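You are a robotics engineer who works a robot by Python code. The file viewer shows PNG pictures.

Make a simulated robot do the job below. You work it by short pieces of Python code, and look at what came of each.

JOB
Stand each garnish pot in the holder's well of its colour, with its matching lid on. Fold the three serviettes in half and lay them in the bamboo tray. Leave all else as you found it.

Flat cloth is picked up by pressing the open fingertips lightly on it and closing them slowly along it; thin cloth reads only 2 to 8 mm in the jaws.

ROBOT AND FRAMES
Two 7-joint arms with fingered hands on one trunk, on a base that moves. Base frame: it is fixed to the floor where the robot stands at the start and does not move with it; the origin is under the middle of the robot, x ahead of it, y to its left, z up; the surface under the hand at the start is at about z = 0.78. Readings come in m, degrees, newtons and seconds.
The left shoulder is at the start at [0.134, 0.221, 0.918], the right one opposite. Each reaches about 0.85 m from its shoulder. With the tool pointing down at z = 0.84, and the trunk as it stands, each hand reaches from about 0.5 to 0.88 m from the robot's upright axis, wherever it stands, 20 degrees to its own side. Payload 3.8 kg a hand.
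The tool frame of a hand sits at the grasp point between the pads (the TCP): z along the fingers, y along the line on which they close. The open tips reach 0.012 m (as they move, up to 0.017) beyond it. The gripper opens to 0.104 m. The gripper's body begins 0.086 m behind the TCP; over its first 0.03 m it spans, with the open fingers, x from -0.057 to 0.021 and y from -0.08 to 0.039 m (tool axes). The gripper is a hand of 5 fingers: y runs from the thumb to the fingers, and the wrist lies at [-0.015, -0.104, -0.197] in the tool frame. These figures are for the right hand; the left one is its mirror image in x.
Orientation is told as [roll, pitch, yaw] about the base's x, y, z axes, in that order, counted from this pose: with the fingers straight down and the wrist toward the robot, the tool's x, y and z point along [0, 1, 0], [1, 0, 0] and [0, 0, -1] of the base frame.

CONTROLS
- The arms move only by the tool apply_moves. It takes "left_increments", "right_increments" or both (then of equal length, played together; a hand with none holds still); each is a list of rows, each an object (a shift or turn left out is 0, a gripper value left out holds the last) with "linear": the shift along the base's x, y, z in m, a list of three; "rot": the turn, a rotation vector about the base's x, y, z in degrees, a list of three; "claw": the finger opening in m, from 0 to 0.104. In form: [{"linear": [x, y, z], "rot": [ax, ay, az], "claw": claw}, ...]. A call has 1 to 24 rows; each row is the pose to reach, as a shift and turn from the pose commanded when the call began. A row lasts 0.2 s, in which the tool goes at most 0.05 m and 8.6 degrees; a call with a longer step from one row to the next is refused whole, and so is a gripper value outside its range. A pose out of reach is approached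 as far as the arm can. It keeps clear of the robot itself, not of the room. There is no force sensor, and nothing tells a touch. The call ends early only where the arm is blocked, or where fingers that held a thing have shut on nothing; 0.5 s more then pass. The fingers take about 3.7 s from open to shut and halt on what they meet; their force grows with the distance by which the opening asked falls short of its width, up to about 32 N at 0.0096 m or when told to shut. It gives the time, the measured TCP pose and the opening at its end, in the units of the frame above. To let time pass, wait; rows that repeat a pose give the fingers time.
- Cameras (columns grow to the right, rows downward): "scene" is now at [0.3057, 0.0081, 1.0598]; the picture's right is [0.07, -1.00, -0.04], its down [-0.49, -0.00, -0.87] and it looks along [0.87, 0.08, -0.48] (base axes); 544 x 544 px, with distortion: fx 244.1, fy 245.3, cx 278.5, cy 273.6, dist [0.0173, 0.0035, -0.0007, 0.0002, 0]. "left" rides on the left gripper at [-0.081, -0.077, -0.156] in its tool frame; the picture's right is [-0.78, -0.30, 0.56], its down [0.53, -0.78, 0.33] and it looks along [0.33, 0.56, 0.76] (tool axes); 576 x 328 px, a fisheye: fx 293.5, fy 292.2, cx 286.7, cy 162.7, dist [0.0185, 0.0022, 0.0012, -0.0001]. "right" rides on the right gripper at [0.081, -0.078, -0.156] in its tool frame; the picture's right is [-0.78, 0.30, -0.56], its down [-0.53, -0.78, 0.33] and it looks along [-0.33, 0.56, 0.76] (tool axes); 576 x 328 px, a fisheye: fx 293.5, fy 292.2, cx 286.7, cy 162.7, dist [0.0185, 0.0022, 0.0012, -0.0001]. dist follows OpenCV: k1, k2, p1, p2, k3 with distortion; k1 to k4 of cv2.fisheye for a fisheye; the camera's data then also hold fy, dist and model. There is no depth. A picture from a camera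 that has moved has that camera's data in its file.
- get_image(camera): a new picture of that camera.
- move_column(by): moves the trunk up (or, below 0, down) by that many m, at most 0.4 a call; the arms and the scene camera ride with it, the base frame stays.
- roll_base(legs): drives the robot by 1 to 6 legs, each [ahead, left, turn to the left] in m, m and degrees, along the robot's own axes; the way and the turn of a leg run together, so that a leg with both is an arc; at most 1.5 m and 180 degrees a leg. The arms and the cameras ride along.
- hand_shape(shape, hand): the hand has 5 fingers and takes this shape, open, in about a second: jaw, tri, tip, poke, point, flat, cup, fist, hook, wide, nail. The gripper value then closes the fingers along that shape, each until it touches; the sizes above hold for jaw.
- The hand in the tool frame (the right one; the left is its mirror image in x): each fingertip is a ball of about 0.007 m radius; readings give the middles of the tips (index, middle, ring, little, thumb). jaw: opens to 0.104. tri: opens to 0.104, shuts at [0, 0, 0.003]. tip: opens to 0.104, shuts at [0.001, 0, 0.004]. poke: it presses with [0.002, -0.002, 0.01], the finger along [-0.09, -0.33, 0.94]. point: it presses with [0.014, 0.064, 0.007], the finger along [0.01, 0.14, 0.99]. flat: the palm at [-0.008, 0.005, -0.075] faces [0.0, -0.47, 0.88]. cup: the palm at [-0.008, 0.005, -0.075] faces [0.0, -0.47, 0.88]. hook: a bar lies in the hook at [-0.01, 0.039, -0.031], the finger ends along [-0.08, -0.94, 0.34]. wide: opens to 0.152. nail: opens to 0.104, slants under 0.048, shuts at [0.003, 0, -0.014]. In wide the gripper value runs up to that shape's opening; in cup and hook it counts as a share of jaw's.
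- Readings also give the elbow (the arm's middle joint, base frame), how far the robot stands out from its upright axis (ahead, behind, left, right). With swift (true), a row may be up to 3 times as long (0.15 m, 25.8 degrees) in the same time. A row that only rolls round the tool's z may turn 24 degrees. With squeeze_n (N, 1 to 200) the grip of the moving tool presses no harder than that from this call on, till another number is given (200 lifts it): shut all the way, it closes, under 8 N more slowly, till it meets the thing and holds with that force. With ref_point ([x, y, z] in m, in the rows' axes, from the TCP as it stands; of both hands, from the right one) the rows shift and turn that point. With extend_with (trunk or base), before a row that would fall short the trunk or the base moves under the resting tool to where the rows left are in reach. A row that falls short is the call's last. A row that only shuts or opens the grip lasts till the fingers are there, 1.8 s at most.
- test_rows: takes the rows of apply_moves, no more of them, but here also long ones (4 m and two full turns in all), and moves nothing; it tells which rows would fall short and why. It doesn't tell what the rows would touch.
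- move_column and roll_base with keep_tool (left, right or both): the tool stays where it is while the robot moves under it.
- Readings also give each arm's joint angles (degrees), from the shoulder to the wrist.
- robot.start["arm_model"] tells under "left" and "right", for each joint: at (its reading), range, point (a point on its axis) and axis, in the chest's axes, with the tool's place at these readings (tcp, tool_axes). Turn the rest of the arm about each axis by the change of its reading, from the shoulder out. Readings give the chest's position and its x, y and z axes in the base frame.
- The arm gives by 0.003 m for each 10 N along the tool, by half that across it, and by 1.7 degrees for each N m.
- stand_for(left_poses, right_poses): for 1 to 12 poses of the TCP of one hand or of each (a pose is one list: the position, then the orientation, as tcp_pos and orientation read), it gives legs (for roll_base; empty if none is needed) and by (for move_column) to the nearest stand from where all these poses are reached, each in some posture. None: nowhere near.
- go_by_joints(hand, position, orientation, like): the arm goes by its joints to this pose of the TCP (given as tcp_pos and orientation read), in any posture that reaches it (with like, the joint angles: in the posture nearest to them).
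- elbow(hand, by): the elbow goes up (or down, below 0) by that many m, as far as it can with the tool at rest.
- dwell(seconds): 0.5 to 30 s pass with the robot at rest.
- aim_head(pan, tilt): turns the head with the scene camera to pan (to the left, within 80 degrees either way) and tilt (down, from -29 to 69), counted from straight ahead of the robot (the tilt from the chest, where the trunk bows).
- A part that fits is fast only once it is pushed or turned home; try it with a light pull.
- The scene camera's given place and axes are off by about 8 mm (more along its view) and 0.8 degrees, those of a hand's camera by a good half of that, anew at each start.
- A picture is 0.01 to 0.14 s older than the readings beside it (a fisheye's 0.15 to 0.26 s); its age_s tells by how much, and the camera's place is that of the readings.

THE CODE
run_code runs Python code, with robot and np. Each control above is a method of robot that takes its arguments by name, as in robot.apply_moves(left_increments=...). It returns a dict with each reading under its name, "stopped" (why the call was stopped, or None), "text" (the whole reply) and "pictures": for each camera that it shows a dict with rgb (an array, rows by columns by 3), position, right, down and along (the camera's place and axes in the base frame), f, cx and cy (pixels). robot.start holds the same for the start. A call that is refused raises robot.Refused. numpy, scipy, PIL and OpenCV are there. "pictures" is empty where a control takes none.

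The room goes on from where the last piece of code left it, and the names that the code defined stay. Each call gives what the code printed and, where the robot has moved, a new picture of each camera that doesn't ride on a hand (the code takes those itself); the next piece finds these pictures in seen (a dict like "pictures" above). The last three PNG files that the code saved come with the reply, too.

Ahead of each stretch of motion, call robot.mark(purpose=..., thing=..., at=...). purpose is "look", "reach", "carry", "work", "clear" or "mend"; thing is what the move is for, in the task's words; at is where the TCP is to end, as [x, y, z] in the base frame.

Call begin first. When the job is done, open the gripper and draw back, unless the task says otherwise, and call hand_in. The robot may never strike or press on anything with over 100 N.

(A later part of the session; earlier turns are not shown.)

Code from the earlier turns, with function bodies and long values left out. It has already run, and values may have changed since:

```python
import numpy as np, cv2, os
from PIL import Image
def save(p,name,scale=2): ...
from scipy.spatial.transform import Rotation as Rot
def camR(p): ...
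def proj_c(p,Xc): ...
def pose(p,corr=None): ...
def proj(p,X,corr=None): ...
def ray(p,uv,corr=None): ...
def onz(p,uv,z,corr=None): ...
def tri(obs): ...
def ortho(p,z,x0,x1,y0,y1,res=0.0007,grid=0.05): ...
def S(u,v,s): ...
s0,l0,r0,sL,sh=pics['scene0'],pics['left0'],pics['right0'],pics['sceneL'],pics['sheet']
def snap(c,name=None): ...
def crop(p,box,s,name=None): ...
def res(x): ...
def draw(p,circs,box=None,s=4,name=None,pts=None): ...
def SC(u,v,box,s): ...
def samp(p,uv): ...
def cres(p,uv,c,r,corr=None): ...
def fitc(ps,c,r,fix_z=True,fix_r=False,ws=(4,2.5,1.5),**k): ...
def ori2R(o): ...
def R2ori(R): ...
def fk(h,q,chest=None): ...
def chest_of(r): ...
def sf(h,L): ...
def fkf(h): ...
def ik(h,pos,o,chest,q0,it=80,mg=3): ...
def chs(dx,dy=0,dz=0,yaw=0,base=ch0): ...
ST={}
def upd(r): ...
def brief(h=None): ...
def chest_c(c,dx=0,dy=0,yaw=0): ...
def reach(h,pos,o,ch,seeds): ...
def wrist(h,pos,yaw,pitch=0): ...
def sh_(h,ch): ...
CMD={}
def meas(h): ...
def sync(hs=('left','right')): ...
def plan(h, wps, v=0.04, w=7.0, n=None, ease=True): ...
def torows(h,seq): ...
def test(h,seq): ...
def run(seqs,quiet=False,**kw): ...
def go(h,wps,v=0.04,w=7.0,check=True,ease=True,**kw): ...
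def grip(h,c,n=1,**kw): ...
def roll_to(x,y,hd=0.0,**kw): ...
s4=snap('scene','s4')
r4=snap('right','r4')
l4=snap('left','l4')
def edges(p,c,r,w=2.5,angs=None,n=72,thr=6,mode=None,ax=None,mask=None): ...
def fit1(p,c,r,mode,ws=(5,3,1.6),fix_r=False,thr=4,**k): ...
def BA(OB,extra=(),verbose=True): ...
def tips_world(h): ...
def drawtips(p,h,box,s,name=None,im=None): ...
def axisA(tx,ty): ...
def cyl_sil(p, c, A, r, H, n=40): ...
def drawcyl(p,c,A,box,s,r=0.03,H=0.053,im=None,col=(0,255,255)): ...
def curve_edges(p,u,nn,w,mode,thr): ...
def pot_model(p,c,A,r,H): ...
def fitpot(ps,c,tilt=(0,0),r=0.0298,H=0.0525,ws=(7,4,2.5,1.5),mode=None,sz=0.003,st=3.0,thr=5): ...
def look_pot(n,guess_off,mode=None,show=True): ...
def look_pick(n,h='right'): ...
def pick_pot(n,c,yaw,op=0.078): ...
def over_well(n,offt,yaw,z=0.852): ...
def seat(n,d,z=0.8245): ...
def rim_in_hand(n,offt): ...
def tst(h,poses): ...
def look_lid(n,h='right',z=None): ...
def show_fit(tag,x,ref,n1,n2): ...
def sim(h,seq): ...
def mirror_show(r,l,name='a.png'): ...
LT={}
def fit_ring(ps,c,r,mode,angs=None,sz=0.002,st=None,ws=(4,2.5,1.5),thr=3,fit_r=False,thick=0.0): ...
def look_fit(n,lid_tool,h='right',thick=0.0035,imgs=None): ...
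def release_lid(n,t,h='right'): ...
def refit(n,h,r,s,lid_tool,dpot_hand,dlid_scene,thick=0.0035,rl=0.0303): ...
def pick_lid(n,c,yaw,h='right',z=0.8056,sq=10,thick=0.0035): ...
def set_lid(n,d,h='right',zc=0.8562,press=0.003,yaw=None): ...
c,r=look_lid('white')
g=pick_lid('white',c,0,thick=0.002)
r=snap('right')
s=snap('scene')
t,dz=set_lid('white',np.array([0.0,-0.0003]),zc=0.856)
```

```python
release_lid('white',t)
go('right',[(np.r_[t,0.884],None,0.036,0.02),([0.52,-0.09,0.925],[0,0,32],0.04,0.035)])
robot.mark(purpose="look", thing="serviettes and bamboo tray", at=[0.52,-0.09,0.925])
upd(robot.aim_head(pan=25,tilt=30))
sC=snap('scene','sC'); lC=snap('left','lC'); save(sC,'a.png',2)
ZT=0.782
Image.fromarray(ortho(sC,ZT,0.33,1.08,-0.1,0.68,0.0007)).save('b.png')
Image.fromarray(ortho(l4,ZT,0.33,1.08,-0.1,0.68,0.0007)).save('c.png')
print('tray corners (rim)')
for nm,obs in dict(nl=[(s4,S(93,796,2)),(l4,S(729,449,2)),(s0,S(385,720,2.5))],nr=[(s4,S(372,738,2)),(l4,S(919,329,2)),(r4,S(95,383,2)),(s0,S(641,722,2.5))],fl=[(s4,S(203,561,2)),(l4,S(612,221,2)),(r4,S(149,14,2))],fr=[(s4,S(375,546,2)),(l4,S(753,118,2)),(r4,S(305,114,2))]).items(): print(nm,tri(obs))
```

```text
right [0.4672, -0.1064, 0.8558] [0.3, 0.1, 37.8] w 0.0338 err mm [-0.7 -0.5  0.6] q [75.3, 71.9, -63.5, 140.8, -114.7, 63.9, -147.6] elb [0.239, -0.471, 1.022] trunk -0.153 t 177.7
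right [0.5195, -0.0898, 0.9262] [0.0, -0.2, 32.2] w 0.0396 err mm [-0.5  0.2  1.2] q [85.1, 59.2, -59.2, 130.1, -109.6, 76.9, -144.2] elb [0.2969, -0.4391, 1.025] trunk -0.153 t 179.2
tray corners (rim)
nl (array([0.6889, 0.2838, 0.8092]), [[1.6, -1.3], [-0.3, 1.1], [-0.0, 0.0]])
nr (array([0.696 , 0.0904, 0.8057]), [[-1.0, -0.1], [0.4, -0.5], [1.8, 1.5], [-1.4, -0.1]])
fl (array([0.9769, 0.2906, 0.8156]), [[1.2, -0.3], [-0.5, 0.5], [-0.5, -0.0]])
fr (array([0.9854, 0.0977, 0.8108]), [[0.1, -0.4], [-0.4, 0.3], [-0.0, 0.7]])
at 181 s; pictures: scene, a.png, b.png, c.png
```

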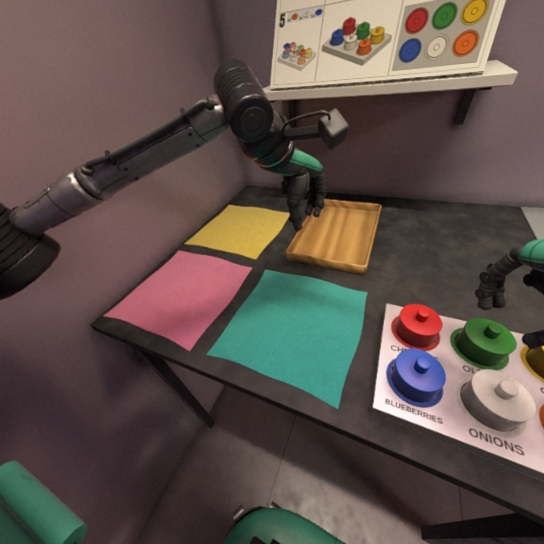

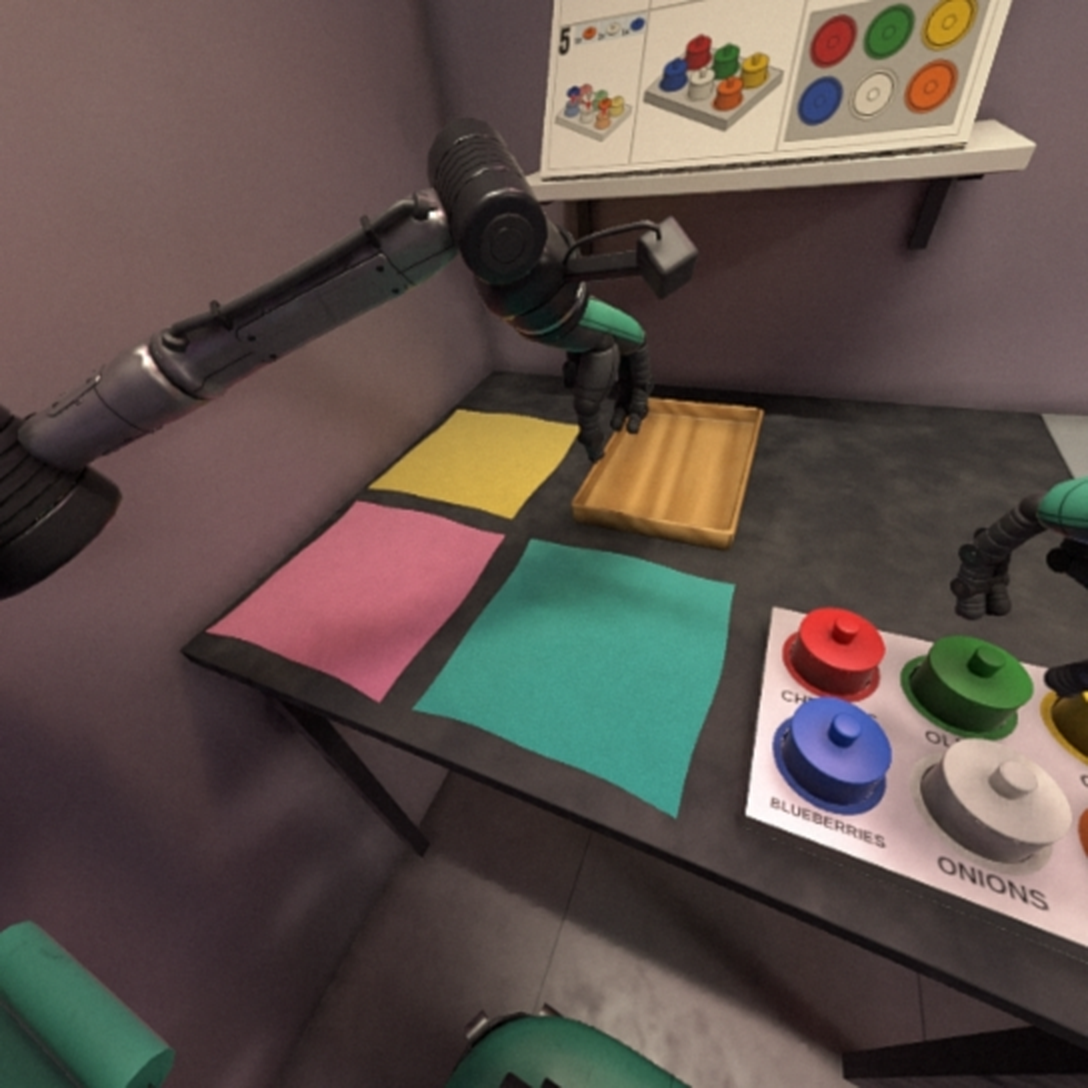

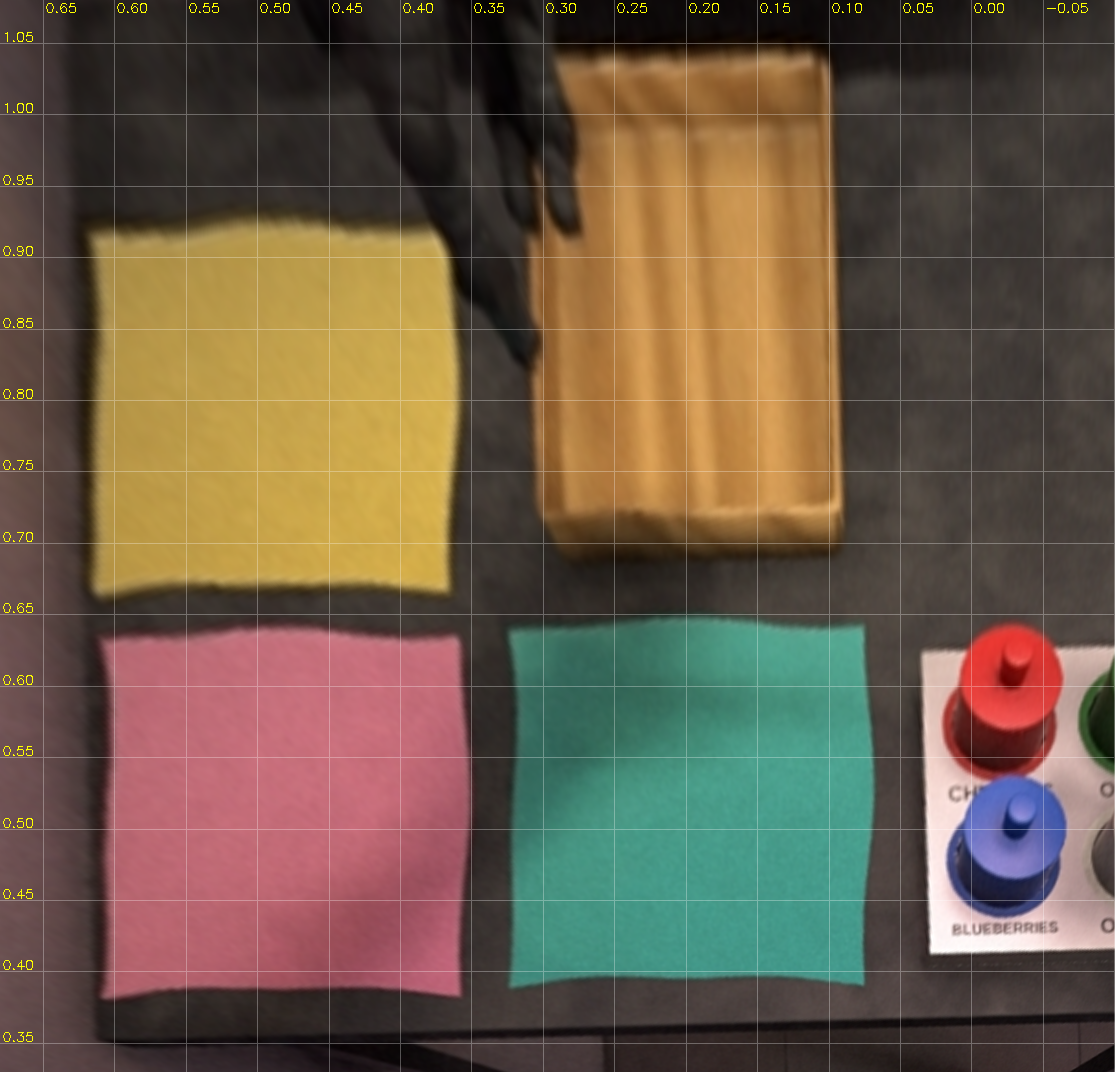

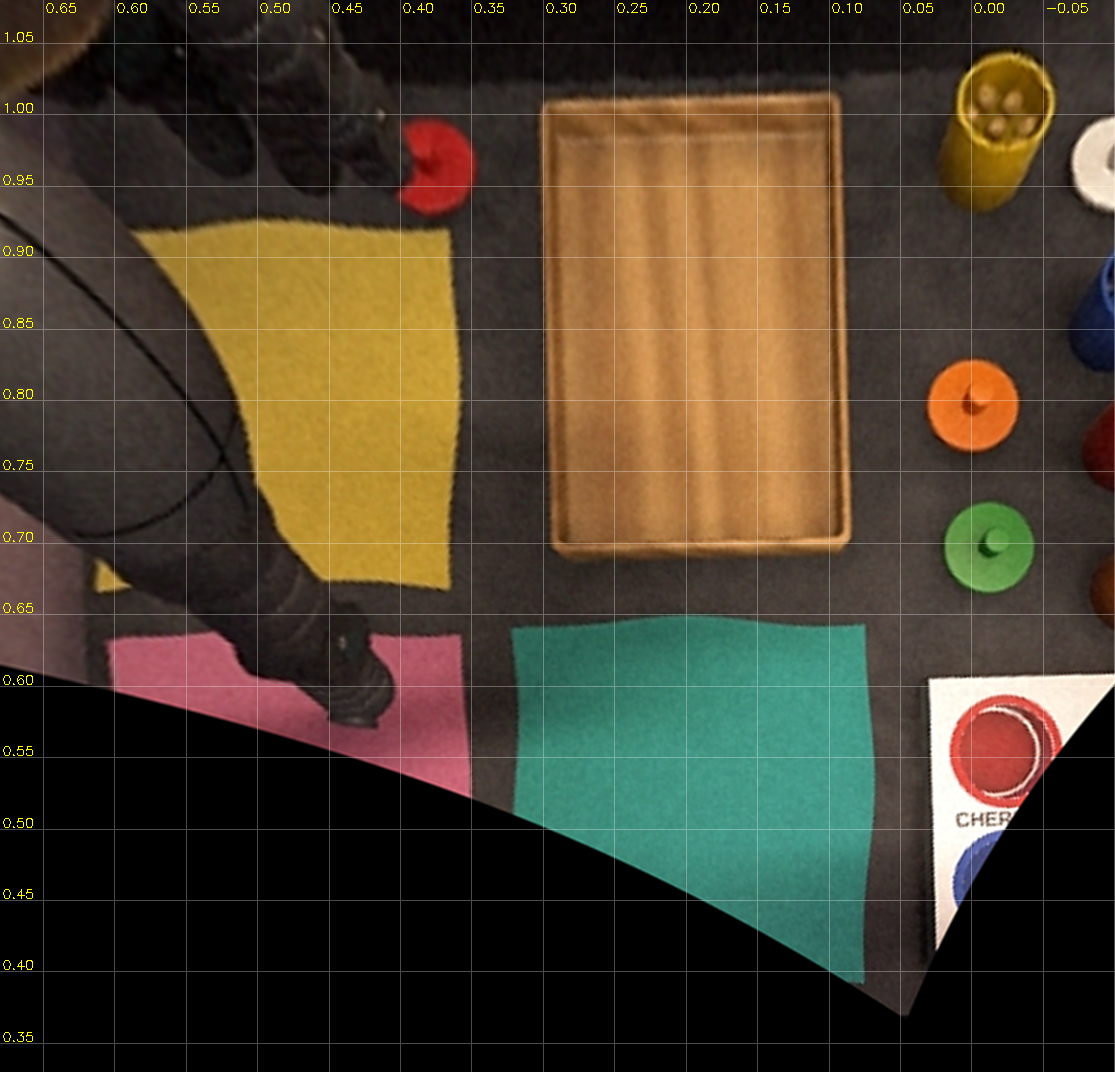

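```python
ch_now=chest_of(ST); b=ST['robot x, y, heading']
def chest_at(x,y,hd):
    Rz=Rot.from_euler('z',hd,degrees=True).as_matrix(); return Rz@np.array([0.041,0,1.0746])+[x,y,0],Rz@Rot.from_euler('y',13.9,degrees=True).as_matrix()
def track(h,poses,ch,q,n=6):
    prev=None
    for nm,p,o in poses:
        p=np.array(p,float); o=np.array(o,float); worst=0; ey=0; emax=0
        for k in range(1,n+1):
            pp,oo=(p,o) if prev is None else (prev[0]+(p-prev[0])*k/n,prev[1]+(o-prev[1])*k/n)
            q,e,pts=ik(h,pp,oo,ch,q,mg=1); worst=max(worst,e)
            s_,w_=pts[1],pts[5]; ax=(w_-s_)/np.linalg.norm(w_-s_); cc=s_+ax*((pts[3]-s_)@ax); rad=np.linalg.norm(pts[3]-cc)
            ey=max(ey,pts[3][1]); emax=max(emax,cc[1]+rad*np.sqrt(1-ax[1]**2))
        print('%-12s err %.3f elbow y %.3f (max %.3f) z %.2f d %.3f'%(nm,worst,ey,emax,pts[3][2],np.linalg.norm(w_-s_)),np.round(q)); prev=(p,o)
seq=[('start',[0.72,0.05,0.95],[0,0,-25]),('teal L',[0.517,0.292,0.795],[0,0,-90]),('teal top',[0.517,0.2,0.89],[0,0,-90]),('teal R',[0.517,0.10,0.81],[0,0,-90]),('teal end',[0.61,0.14,0.80],[0,0,0]),('hang',[0.72,0.19,1.03],[0,0,0]),('tray far',[0.95,0.19,0.815],[0,0,0]),
('pink far',[0.605,0.483,0.795],[0,0,0]),('pink near',[0.415,0.483,0.80],[0,0,0]),('pink end',[0.45,0.39,0.80],[0,0,-90]),('hang',[0.72,0.19,1.03],[0,0,0]),('yel far',[0.886,0.49,0.795],[0,0,0]),('yel near',[0.70,0.49,0.80],[0,0,0]),('yel end',[0.73,0.395,0.80],[0,0,-90]),('hang',[0.72,0.19,1.03],[0,0,0])]
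for st in [(0.13,0.0,-15),(0.12,0.0,-20)]:
    print(st, sh_('left',chest_at(*st))); track('left',seq,chest_at(*st),np.array(ST['left_joint angles']))
```

```text
(0.13, 0.0, -15) [0.264  0.193  1.0651]
start        err 0.000 elbow y 0.387 (max 0.394) z 1.06 d 0.386 [ 96.  62. -67. 115.  69. -78.  42.]
teal L       err 0.000 elbow y 0.484 (max 0.486) z 1.10 d 0.344 [ 84. 118. -90. 124. 128. -62. -85.]
teal top     err 0.000 elbow y 0.484 (max 0.486) z 1.10 d 0.291 [ 87. 113. -72. 136. 128. -66. -59.]
teal R       err 0.000 elbow y 0.485 (max 0.486) z 1.07 d 0.274 [ 78.  94. -77. 139. 104. -49. -39.]
teal end     err 0.011 elbow y 0.478 (max 0.480) z 1.05 d 0.255 [ 84.  85. -85. 143.  40. -74.  82.]
hang         err 0.000 elbow y 0.461 (max 0.461) z 1.08 d 0.387 [107.  76. -65. 114.  73. -92.  49.]
tray far     err 0.000 elbow y 0.427 (max 0.432) z 1.02 d 0.584 [ 92.  43. -76.  52.  63. -55.  28.]
pink far     err 0.000 elbow y 0.482 (max 0.485) z 1.13 d 0.393 [ 78. 126. -90. 113.  95. -28.   2.]
pink near    err 0.041 elbow y 0.463 (max 0.465) z 1.23 d 0.349 [  57.  146. -100.  123.  163.  -18.  -69.]
pink end     err 0.031 elbow y 0.449 (max 0.463) z 1.20 d 0.369 [  58.  133.  -84.  119.  149.  -62. -118.]
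hang         err 0.000 elbow y 0.441 (max 0.486) z 1.31 d 0.387 [ 15. 146.   0. 114. 118. -41.  44.]
yel far      err 0.000 elbow y 0.418 (max 0.459) z 1.07 d 0.609 [-65. 120.  39.  36. 146. -38. -28.]
yel near     err 0.000 elbow y 0.468 (max 0.486) z 0.94 d 0.460 [-21.  58.  49.  96.  67. -65.  -3.]
yel end      err 0.000 elbow y 0.467 (max 0.486) z 0.98 d 0.574 [ 50.  67. -19.  57. 101. -99. -94.]
hang         err 0.000 elbow y 0.467 (max 0.474) z 1.31 d 0.387 [ 15. 146.   0. 114. 118. -41.  44.]
(0.12, 0.0, -20) [0.2703 0.1806 1.0651]
start        err 0.000 elbow y 0.386 (max 0.392) z 1.06 d 0.378 [ 95.  70. -66. 117.  70. -77.  41.]
teal L       err 0.000 elbow y 0.472 (max 0.474) z 1.10 d 0.347 [ 89. 125. -95. 124. 127. -64. -87.]
teal top     err 0.000 elbow y 0.471 (max 0.473) z 1.10 d 0.290 [ 91. 121. -76. 136. 129. -67. -62.]
teal R       err 0.000 elbow y 0.472 (max 0.474) z 1.08 d 0.269 [ 81. 102. -82. 140. 107. -47. -43.]
teal end     err 0.015 elbow y 0.468 (max 0.470) z 1.06 d 0.255 [ 93.  93. -95. 143.  42. -71.  80.]
hang         err 0.000 elbow y 0.455 (max 0.455) z 1.09 d 0.382 [115.  84. -73. 115.  74. -91.  48.]
tray far     err 0.000 elbow y 0.424 (max 0.427) z 1.04 d 0.578 [ 95.  51. -85.  55.  69. -53.  30.]
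pink far     err 0.000 elbow y 0.471 (max 0.473) z 1.11 d 0.399 [ 89. 132. -97. 112.  94. -33.  -2.]
pink near    err 0.054 elbow y 0.451 (max 0.451) z 1.23 d 0.370 [  57.  146. -103.  118.  163.  -21.  -68.]
pink end     err 0.045 elbow y 0.433 (max 0.448) z 1.21 d 0.376 [  58.  138.  -89.  117.  152.  -62. -122.]
hang         err 0.000 elbow y 0.422 (max 0.474) z 1.31 d 0.382 [ 21. 146.  -9. 115. 118. -41.  42.]
yel far      err 0.000 elbow y 0.415 (max 0.451) z 1.07 d 0.610 [-63. 115.  36.  35. 148. -39. -31.]
yel near     err 0.000 elbow y 0.451 (max 0.474) z 0.94 d 0.464 [-25.  54.  57.  95.  67. -66.  -6.]
yel end      err 0.000 elbow y 0.450 (max 0.474) z 1.00 d 0.576 [ 39.  74. -14.  56. 108. -96. -96.]
hang         err 0.000 elbow y 0.444 (max 0.464) z 1.31 d 0.382 [ 21. 146.  -9. 115. 118. -41.  42.]
at 181 s; pictures: none, as the robot has not moved
```

```python
robot.mark(purpose="reach", thing="teal serviette (left edge)", at=[0.517,0.286,0.795])
roll_to(0.05,-0.04,ST['robot x, y, heading'][2])
sl=plan('left',[([0.56,0.23,0.89],[0,0,-55],0.04),([0.517,0.286,0.825],[0,0,-90],0.04,0.03)]); print([(float(x[0]),float(x[1]),float(x[2])) for x in sim('left',sl)])
assert test('left',sl)
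assert max(x[1] for x in sim('left',sl))<0.51
run({'left':sl}); print(ST['stands out'],ST['left_fingertips'])
l=snap('left'); s=snap('scene'); save(l,'a.png',2)
def top(p,name=None,x0=0.33,x1=0.72,y0=0.0,y1=0.45,res=0.0005,z=0.783):
    im=ortho(p,z,x0,x1,y0,y1,res)
    if name: Image.fromarray(im).save(name)
    return im
Image.fromarray(np.hstack([top(s),top(l)])).save('b.png')
```

```text
left [0.6262, 0.1409, 0.9504] [0.0, -0.2, -10.1] w 0.0397 tri q [96.9, 56.8, -68.2, 109.9, 67.3, -78.2, 41.6] elb [0.3109, 0.4081, 1.0541]
right [0.5182, -0.1534, 0.9252] [0.1, -0.2, 32.2] w 0.0396 tri q [85.1, 59.3, -59.2, 130.1, -109.6, 76.8, -144.3] elb [0.296, -0.5019, 1.0252]
base [0.0526, -0.0413, 0.0] chest [0.0901, -0.0444, 1.0747] pitch 13.8 trunk [-0.153, 0.304] out [0.64, 0.36, 0.52, 0.53] t 182.0 stopped None
[(0.415, 0.419, 0.0), (0.427, 0.431, 0.0), (0.437, 0.44, 0.0), (0.445, 0.447, 0.0), (0.45, 0.452, 0.0), (0.454, 0.455, 0.0), (0.457, 0.458, 0.0), (0.458, 0.459, 0.0), (0.459, 0.46, 0.0), (0.459, 0.46, 0.0), (0.459, 0.46, 0.0), (0.458, 0.459, 0.0), (0.457, 0.458, 0.0)]
every row is in reach
left [0.5172, 0.2879, 0.8249] [-0.1, -0.2, -89.9] w 0.0397 err mm [ 0.2  1.9 -0.1] q [74.6, 78.0, -63.6, 96.1, 120.2, -78.6, -77.5] elb [0.2101, 0.4589, 1.0351] trunk -0.153 t 185.1
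[0.53, 0.36, 0.56, 0.53] [[-0.0081, 0.0272, 0.0028], [0.0083, 0.0272, 0.0039], [0.025, -0.007, -0.055], [0.0372, -0.0083, -0.0625], [0.0003, -0.0271, 0.0033]]
at 185 s; pictures: scene, a.png, b.png
```

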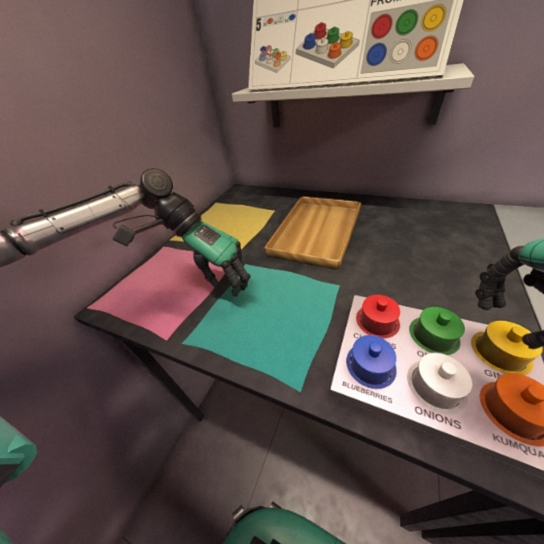

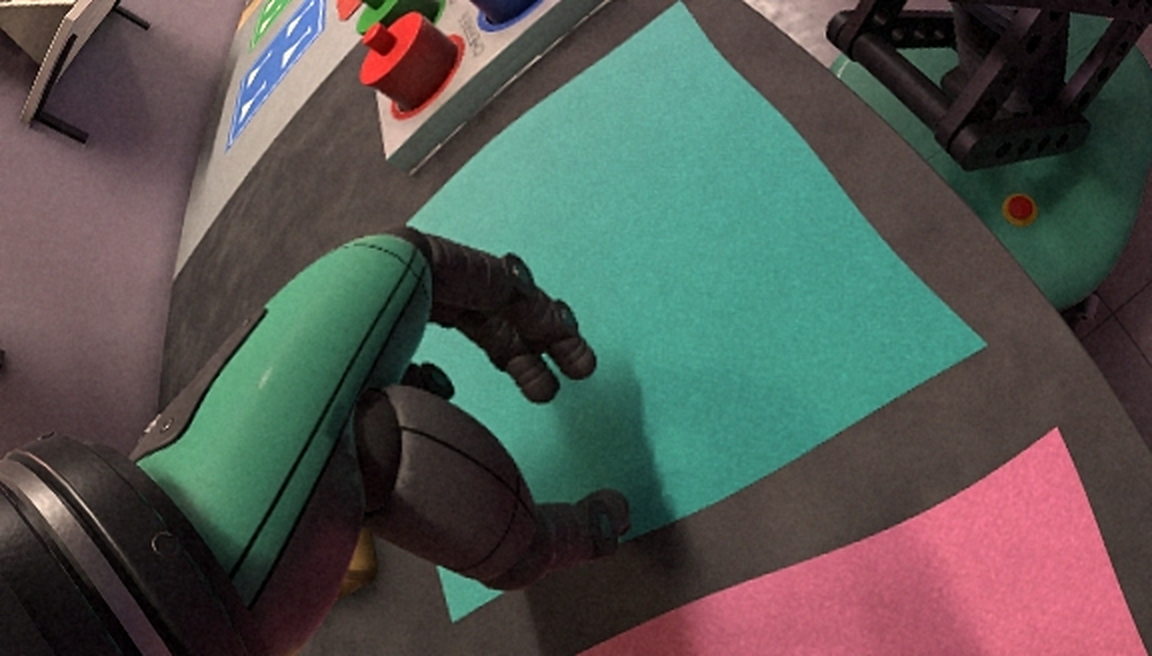

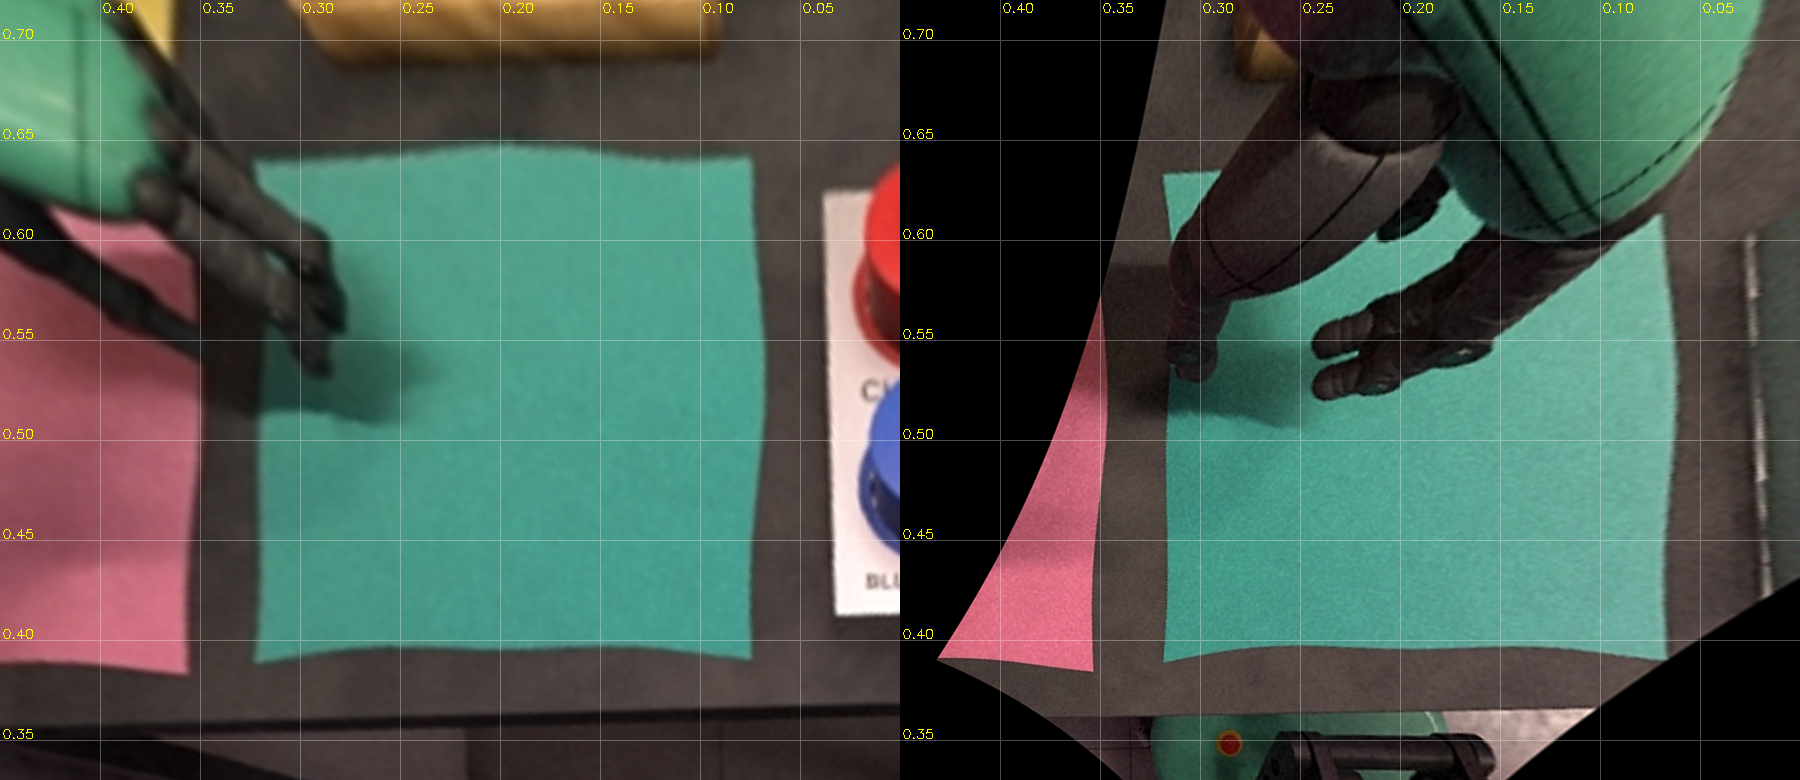

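```python
def touch(h,xy,z0,zmin=0.784,want=0.0012,o=None,claw=None):
    sync([h]); p,R=CMD[h]
    if o is not None: R=ori2R(o)
    n=max(2,int(np.ceil((p[2]-z0)/0.011))); seq=[]
    for k in range(1,n+1):
        f=1-(1-k/n)**1.5; seq.append((np.r_[p[:2]+(np.array(xy)-p[:2])*min(1,f*1.5),p[2]+(z0-p[2])*f],R,claw))
    run({h:seq}); z=z0
    while ST[h+'_tcp_pos'][2]-z<want and z>zmin:
        z-=0.002; run({h:[(np.r_[xy,z],R,None)]})
    return z
z=touch('left',[0.516,0.284],0.795)
l=snap('left'); crop(l,(200,120,440,328),4,'a.png'); print(ST['left_fingertips'])
```

```text
left [0.516, 0.2835, 0.7953] [-0.1, -0.2, -89.8] w 0.0397 err mm [ 0.  -0.5  0.3] q [71.6, 77.3, -64.7, 96.0, 119.3, -75.0, -79.2] elb [0.2109, 0.458, 1.0279] trunk -0.153 t 186.8
left [0.5156, 0.2831, 0.7939] [-0.1, -0.3, -89.8] w 0.0397 err mm [-0.4 -0.9  0.9] q [71.4, 77.4, -64.8, 96.1, 119.3, -74.8, -79.2] elb [0.2099, 0.458, 1.028] trunk -0.153 t 187.5
left [0.516, 0.2833, 0.7917] [-0.1, -0.3, -89.8] w 0.0397 err mm [ 0.  -0.7  0.7] q [71.2, 77.2, -64.9, 95.9, 119.2, -74.6, -79.5] elb [0.2109, 0.4578, 1.0271] trunk -0.153 t 188.1
left [0.516, 0.2831, 0.7908] [-0.1, -0.3, -89.8] w 0.0397 err mm [ 0.  -0.9  1.8] q [71.1, 77.1, -64.9, 95.8, 119.2, -74.5, -79.6] elb [0.2109, 0.4578, 1.0271] trunk -0.153 t 188.5
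[[-0.0081, 0.0272, 0.0028], [0.0083, 0.0272, 0.0039], [0.025, -0.007, -0.055], [0.0372, -0.0083, -0.0625], [0.0003, -0.0271, 0.0033]]
at 189 s; pictures: scene, a.png
```

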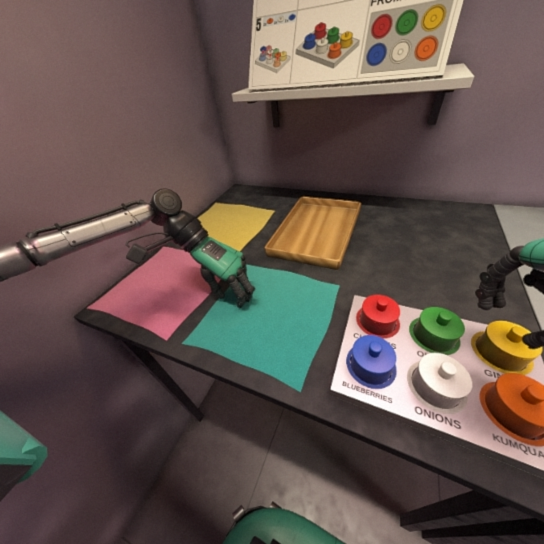

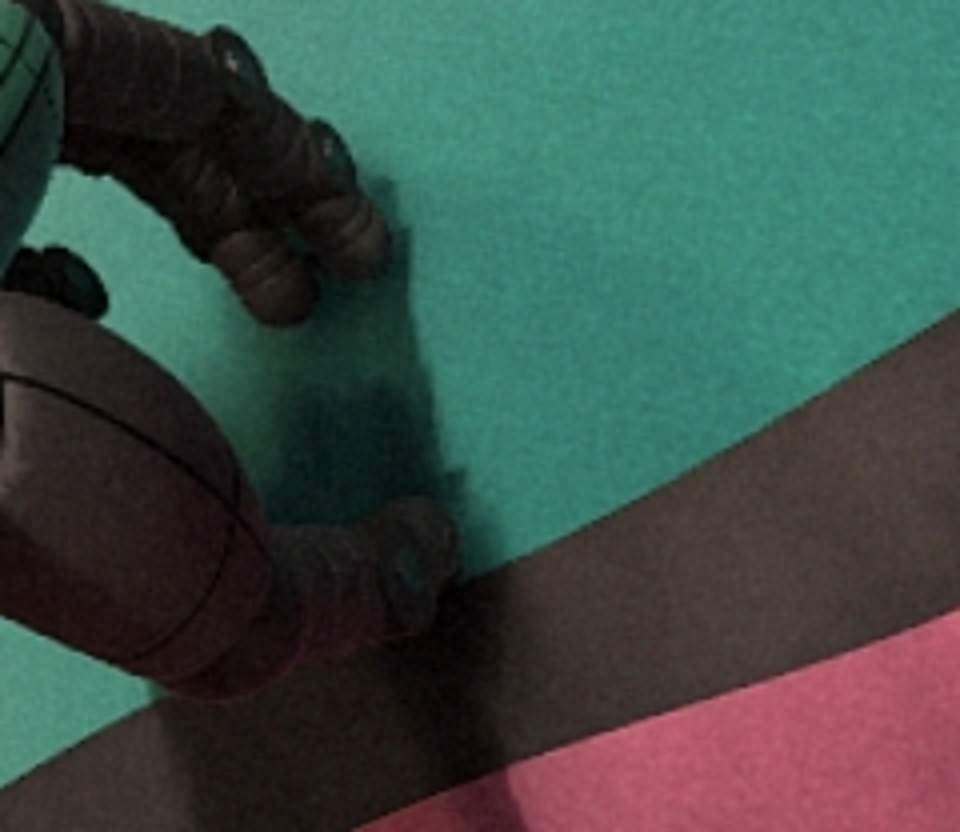

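```python
robot.mark(purpose="work", thing="teal serviette (pinch and fold)", at=[0.516,0.14,0.805])
p,R=CMD['left']
run({'left':[(p,R,c) for c in (0.035,0.030,0.026,0.022,0.018,0.014,0.010,0.005,0.0,0.0)]},squeeze_n=15); print(ST['left_fingertips'])
l=snap('left'); s=snap('scene'); save(l,'a.png',2); crop(s,(160,230,360,400),6,'b.png')
```

```text
left [0.5151, 0.2841, 0.7909] [0.0, -0.2, -89.7] w 0.0 err mm [-0.9  0.1  1.9] q [71.0, 77.3, -64.9, 95.9, 119.2, -74.5, -79.6] elb [0.2102, 0.4581, 1.027] trunk -0.153 t 193.1
[[-0.0096, 0.0035, 0.003], [0.0098, -0.0012, 0.0038], [0.0248, -0.0065, -0.0614], [0.0362, -0.0069, -0.0671], [0.0002, -0.0019, 0.003]]
at 194 s; pictures: scene, a.png, b.png
```

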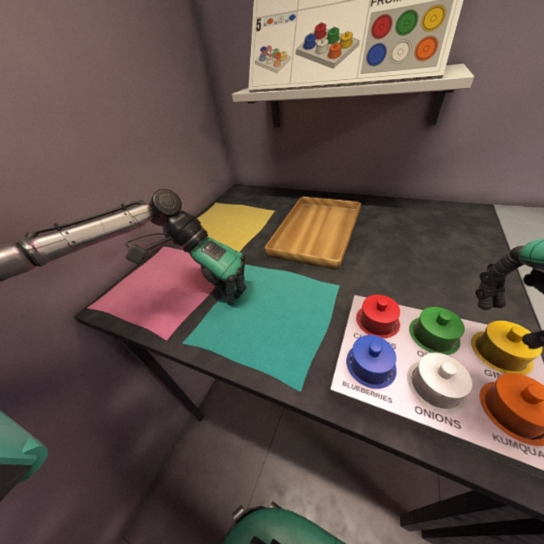

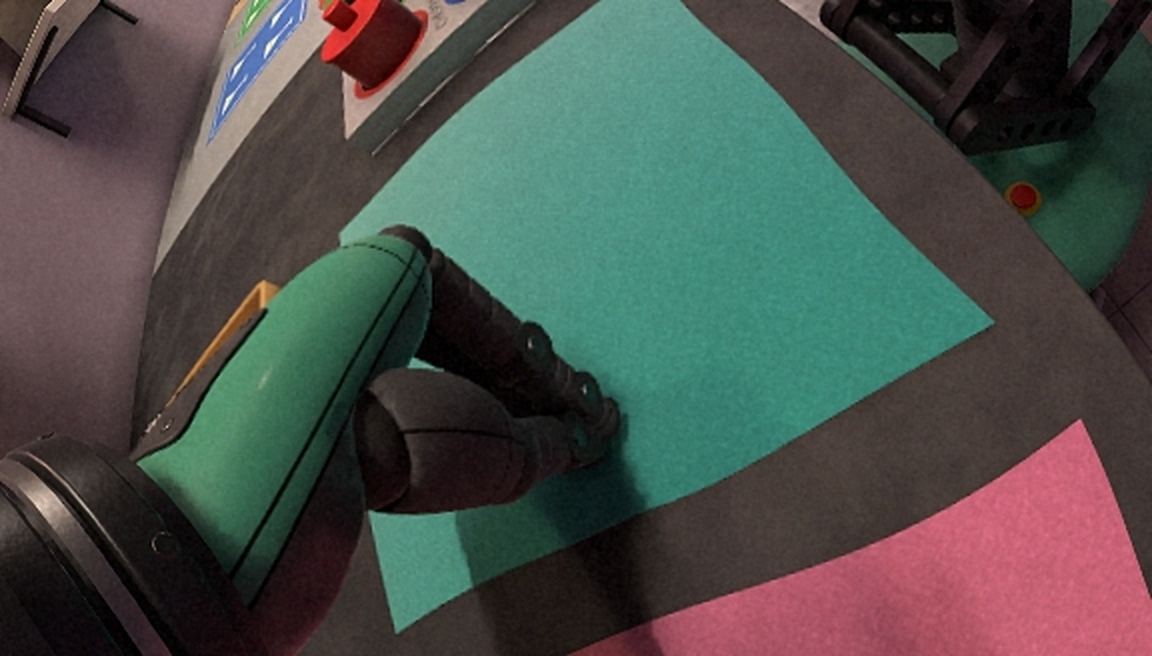

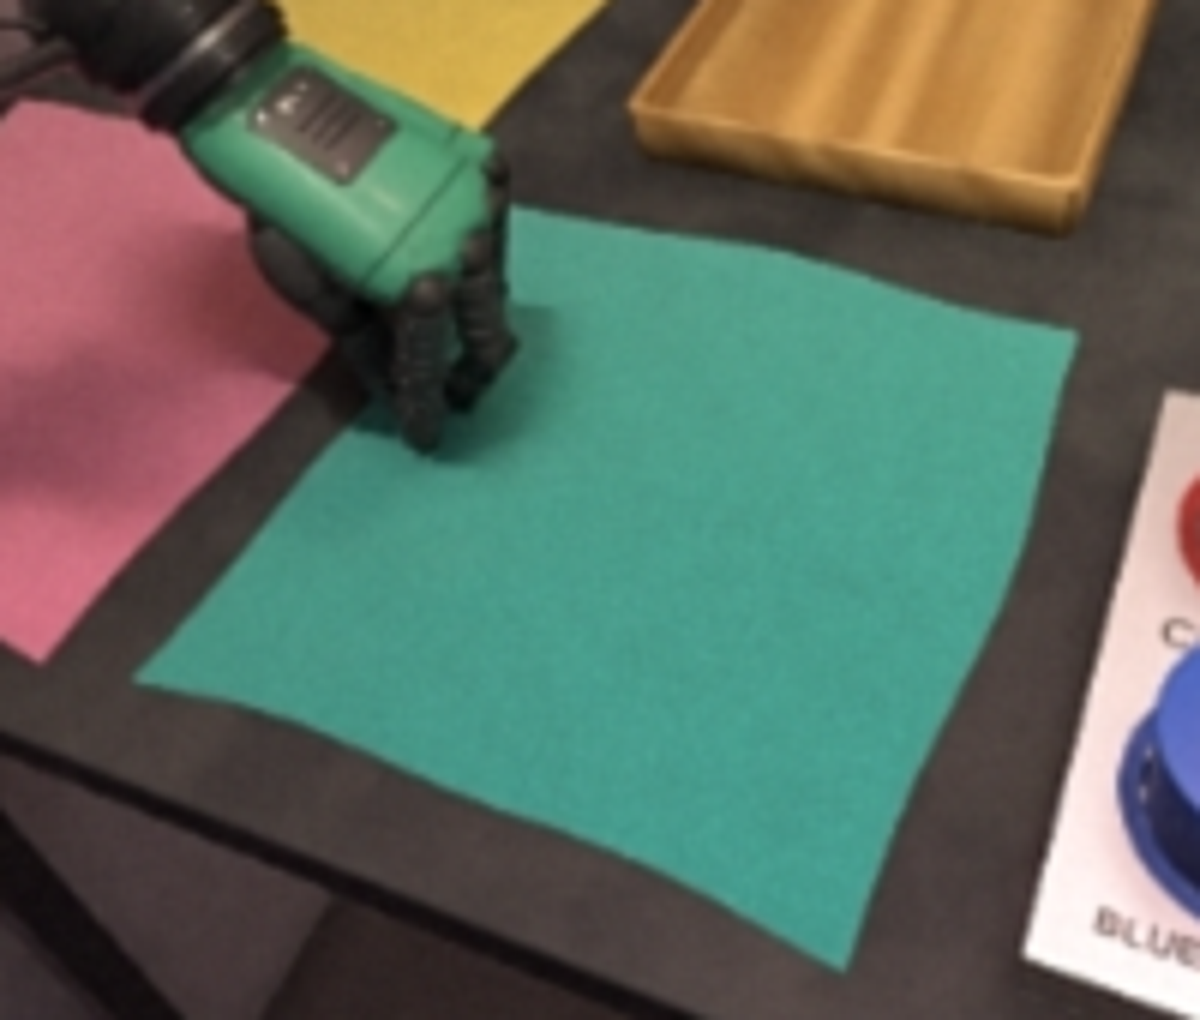

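```python
l_before=l
p,R=CMD['left']
go('left',[(p+[0,-0.003,0.028],None,None,0.008)],ease=False); print(ST['left_fingertips'])
l=snap('left'); s=snap('scene'); save(l,'a.png',2); crop(s,(160,230,360,400),6,'b.png')
```

```text
left [0.5154, 0.2809, 0.8174] [-0.1, -0.2, -89.8] w 0.0 err mm [-0.6 -0.1  0.4] q [76.7, 78.2, -67.5, 97.2, 120.4, -76.4, -77.3] elb [0.21, 0.4589, 1.0368] trunk -0.153 t 197.4
[[-0.0085, 0.0009, 0.0039], [0.0089, 0.0025, 0.0041], [0.0243, -0.0064, -0.0578], [0.0371, -0.0079, -0.064], [0.0014, -0.006, 0.0023]]
at 198 s; pictures: scene, a.png, b.png
```

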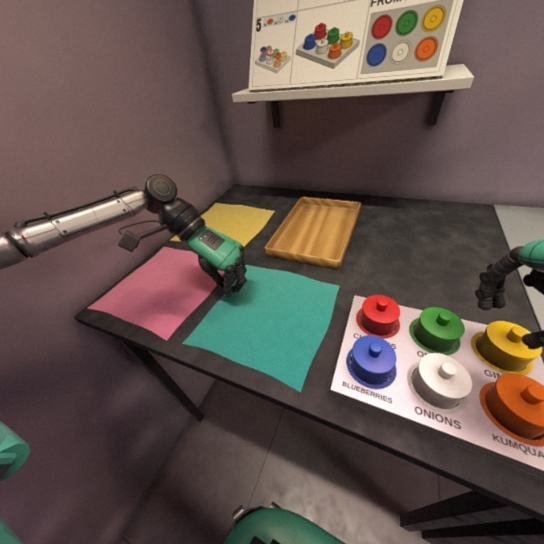

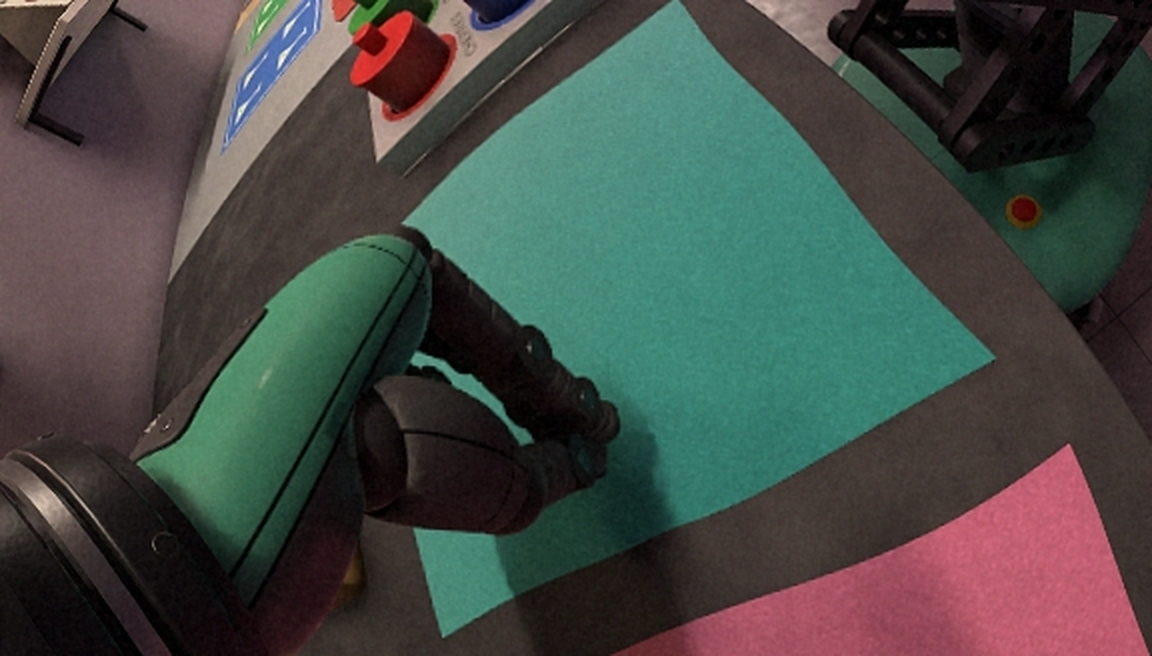

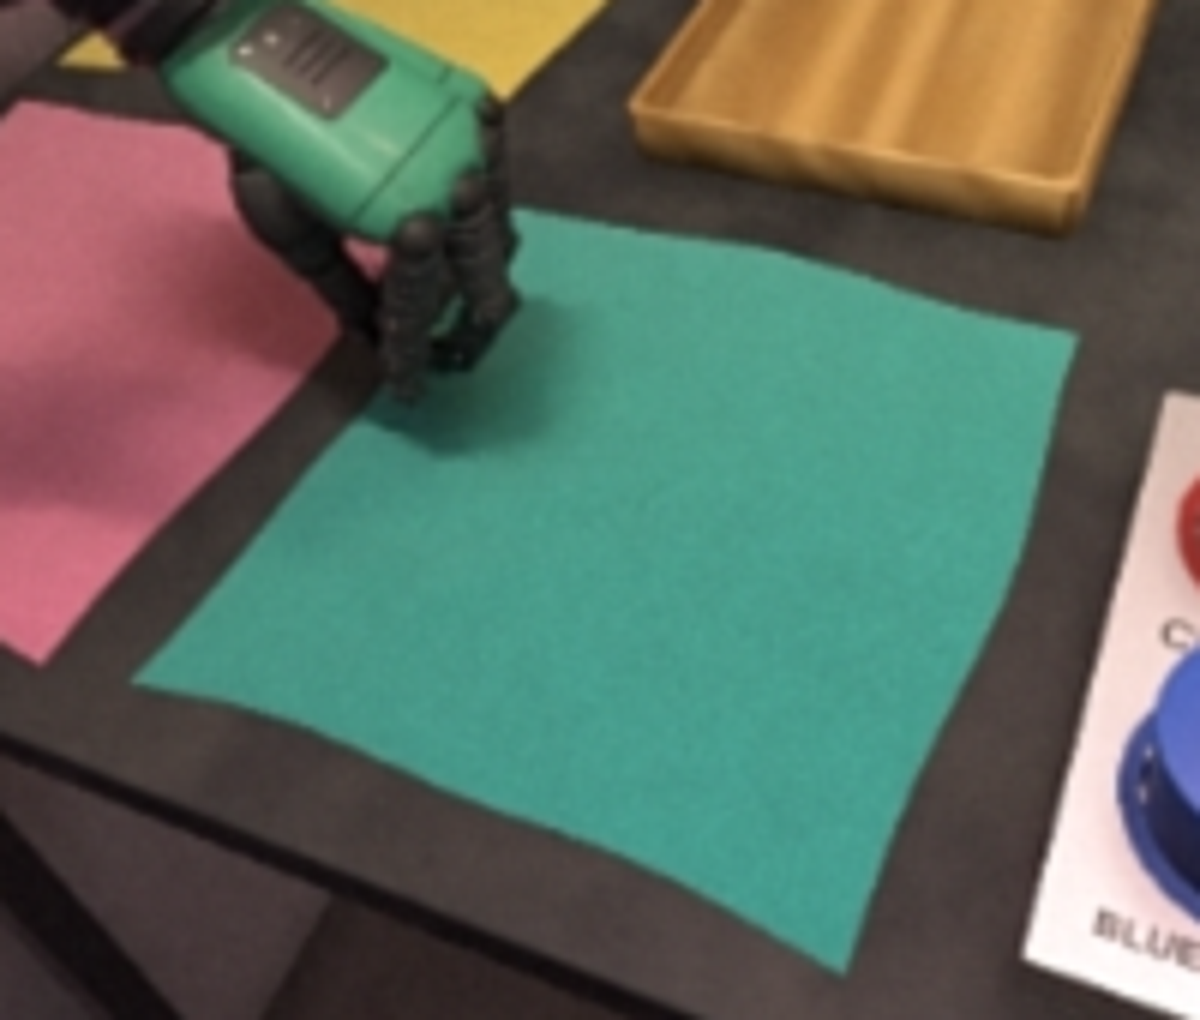

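```python
def tealmask(im):
    im=im.astype(float); return (im[...,1]-im[...,0])/(im.sum(2)+30)
A=ortho(l4,0.783,0.36,0.68,0.04,0.36,0.0004,0); B=ortho(l_before,0.778,0.36,0.68,0.04,0.36,0.0004,0.05); C_=ortho(l,0.778,0.36,0.68,0.04,0.36,0.0004,0.05)
Image.fromarray(np.hstack([B,C_])).save('a.png')
x=np.array(crop(l_before,(250,160,400,290),8)).astype(float); x=np.clip((x/110)**0.8,0,1)*255; Image.fromarray(x.astype(np.uint8)).save('b.png')
```

```text
at 198 s; pictures: a.png, b.png
```

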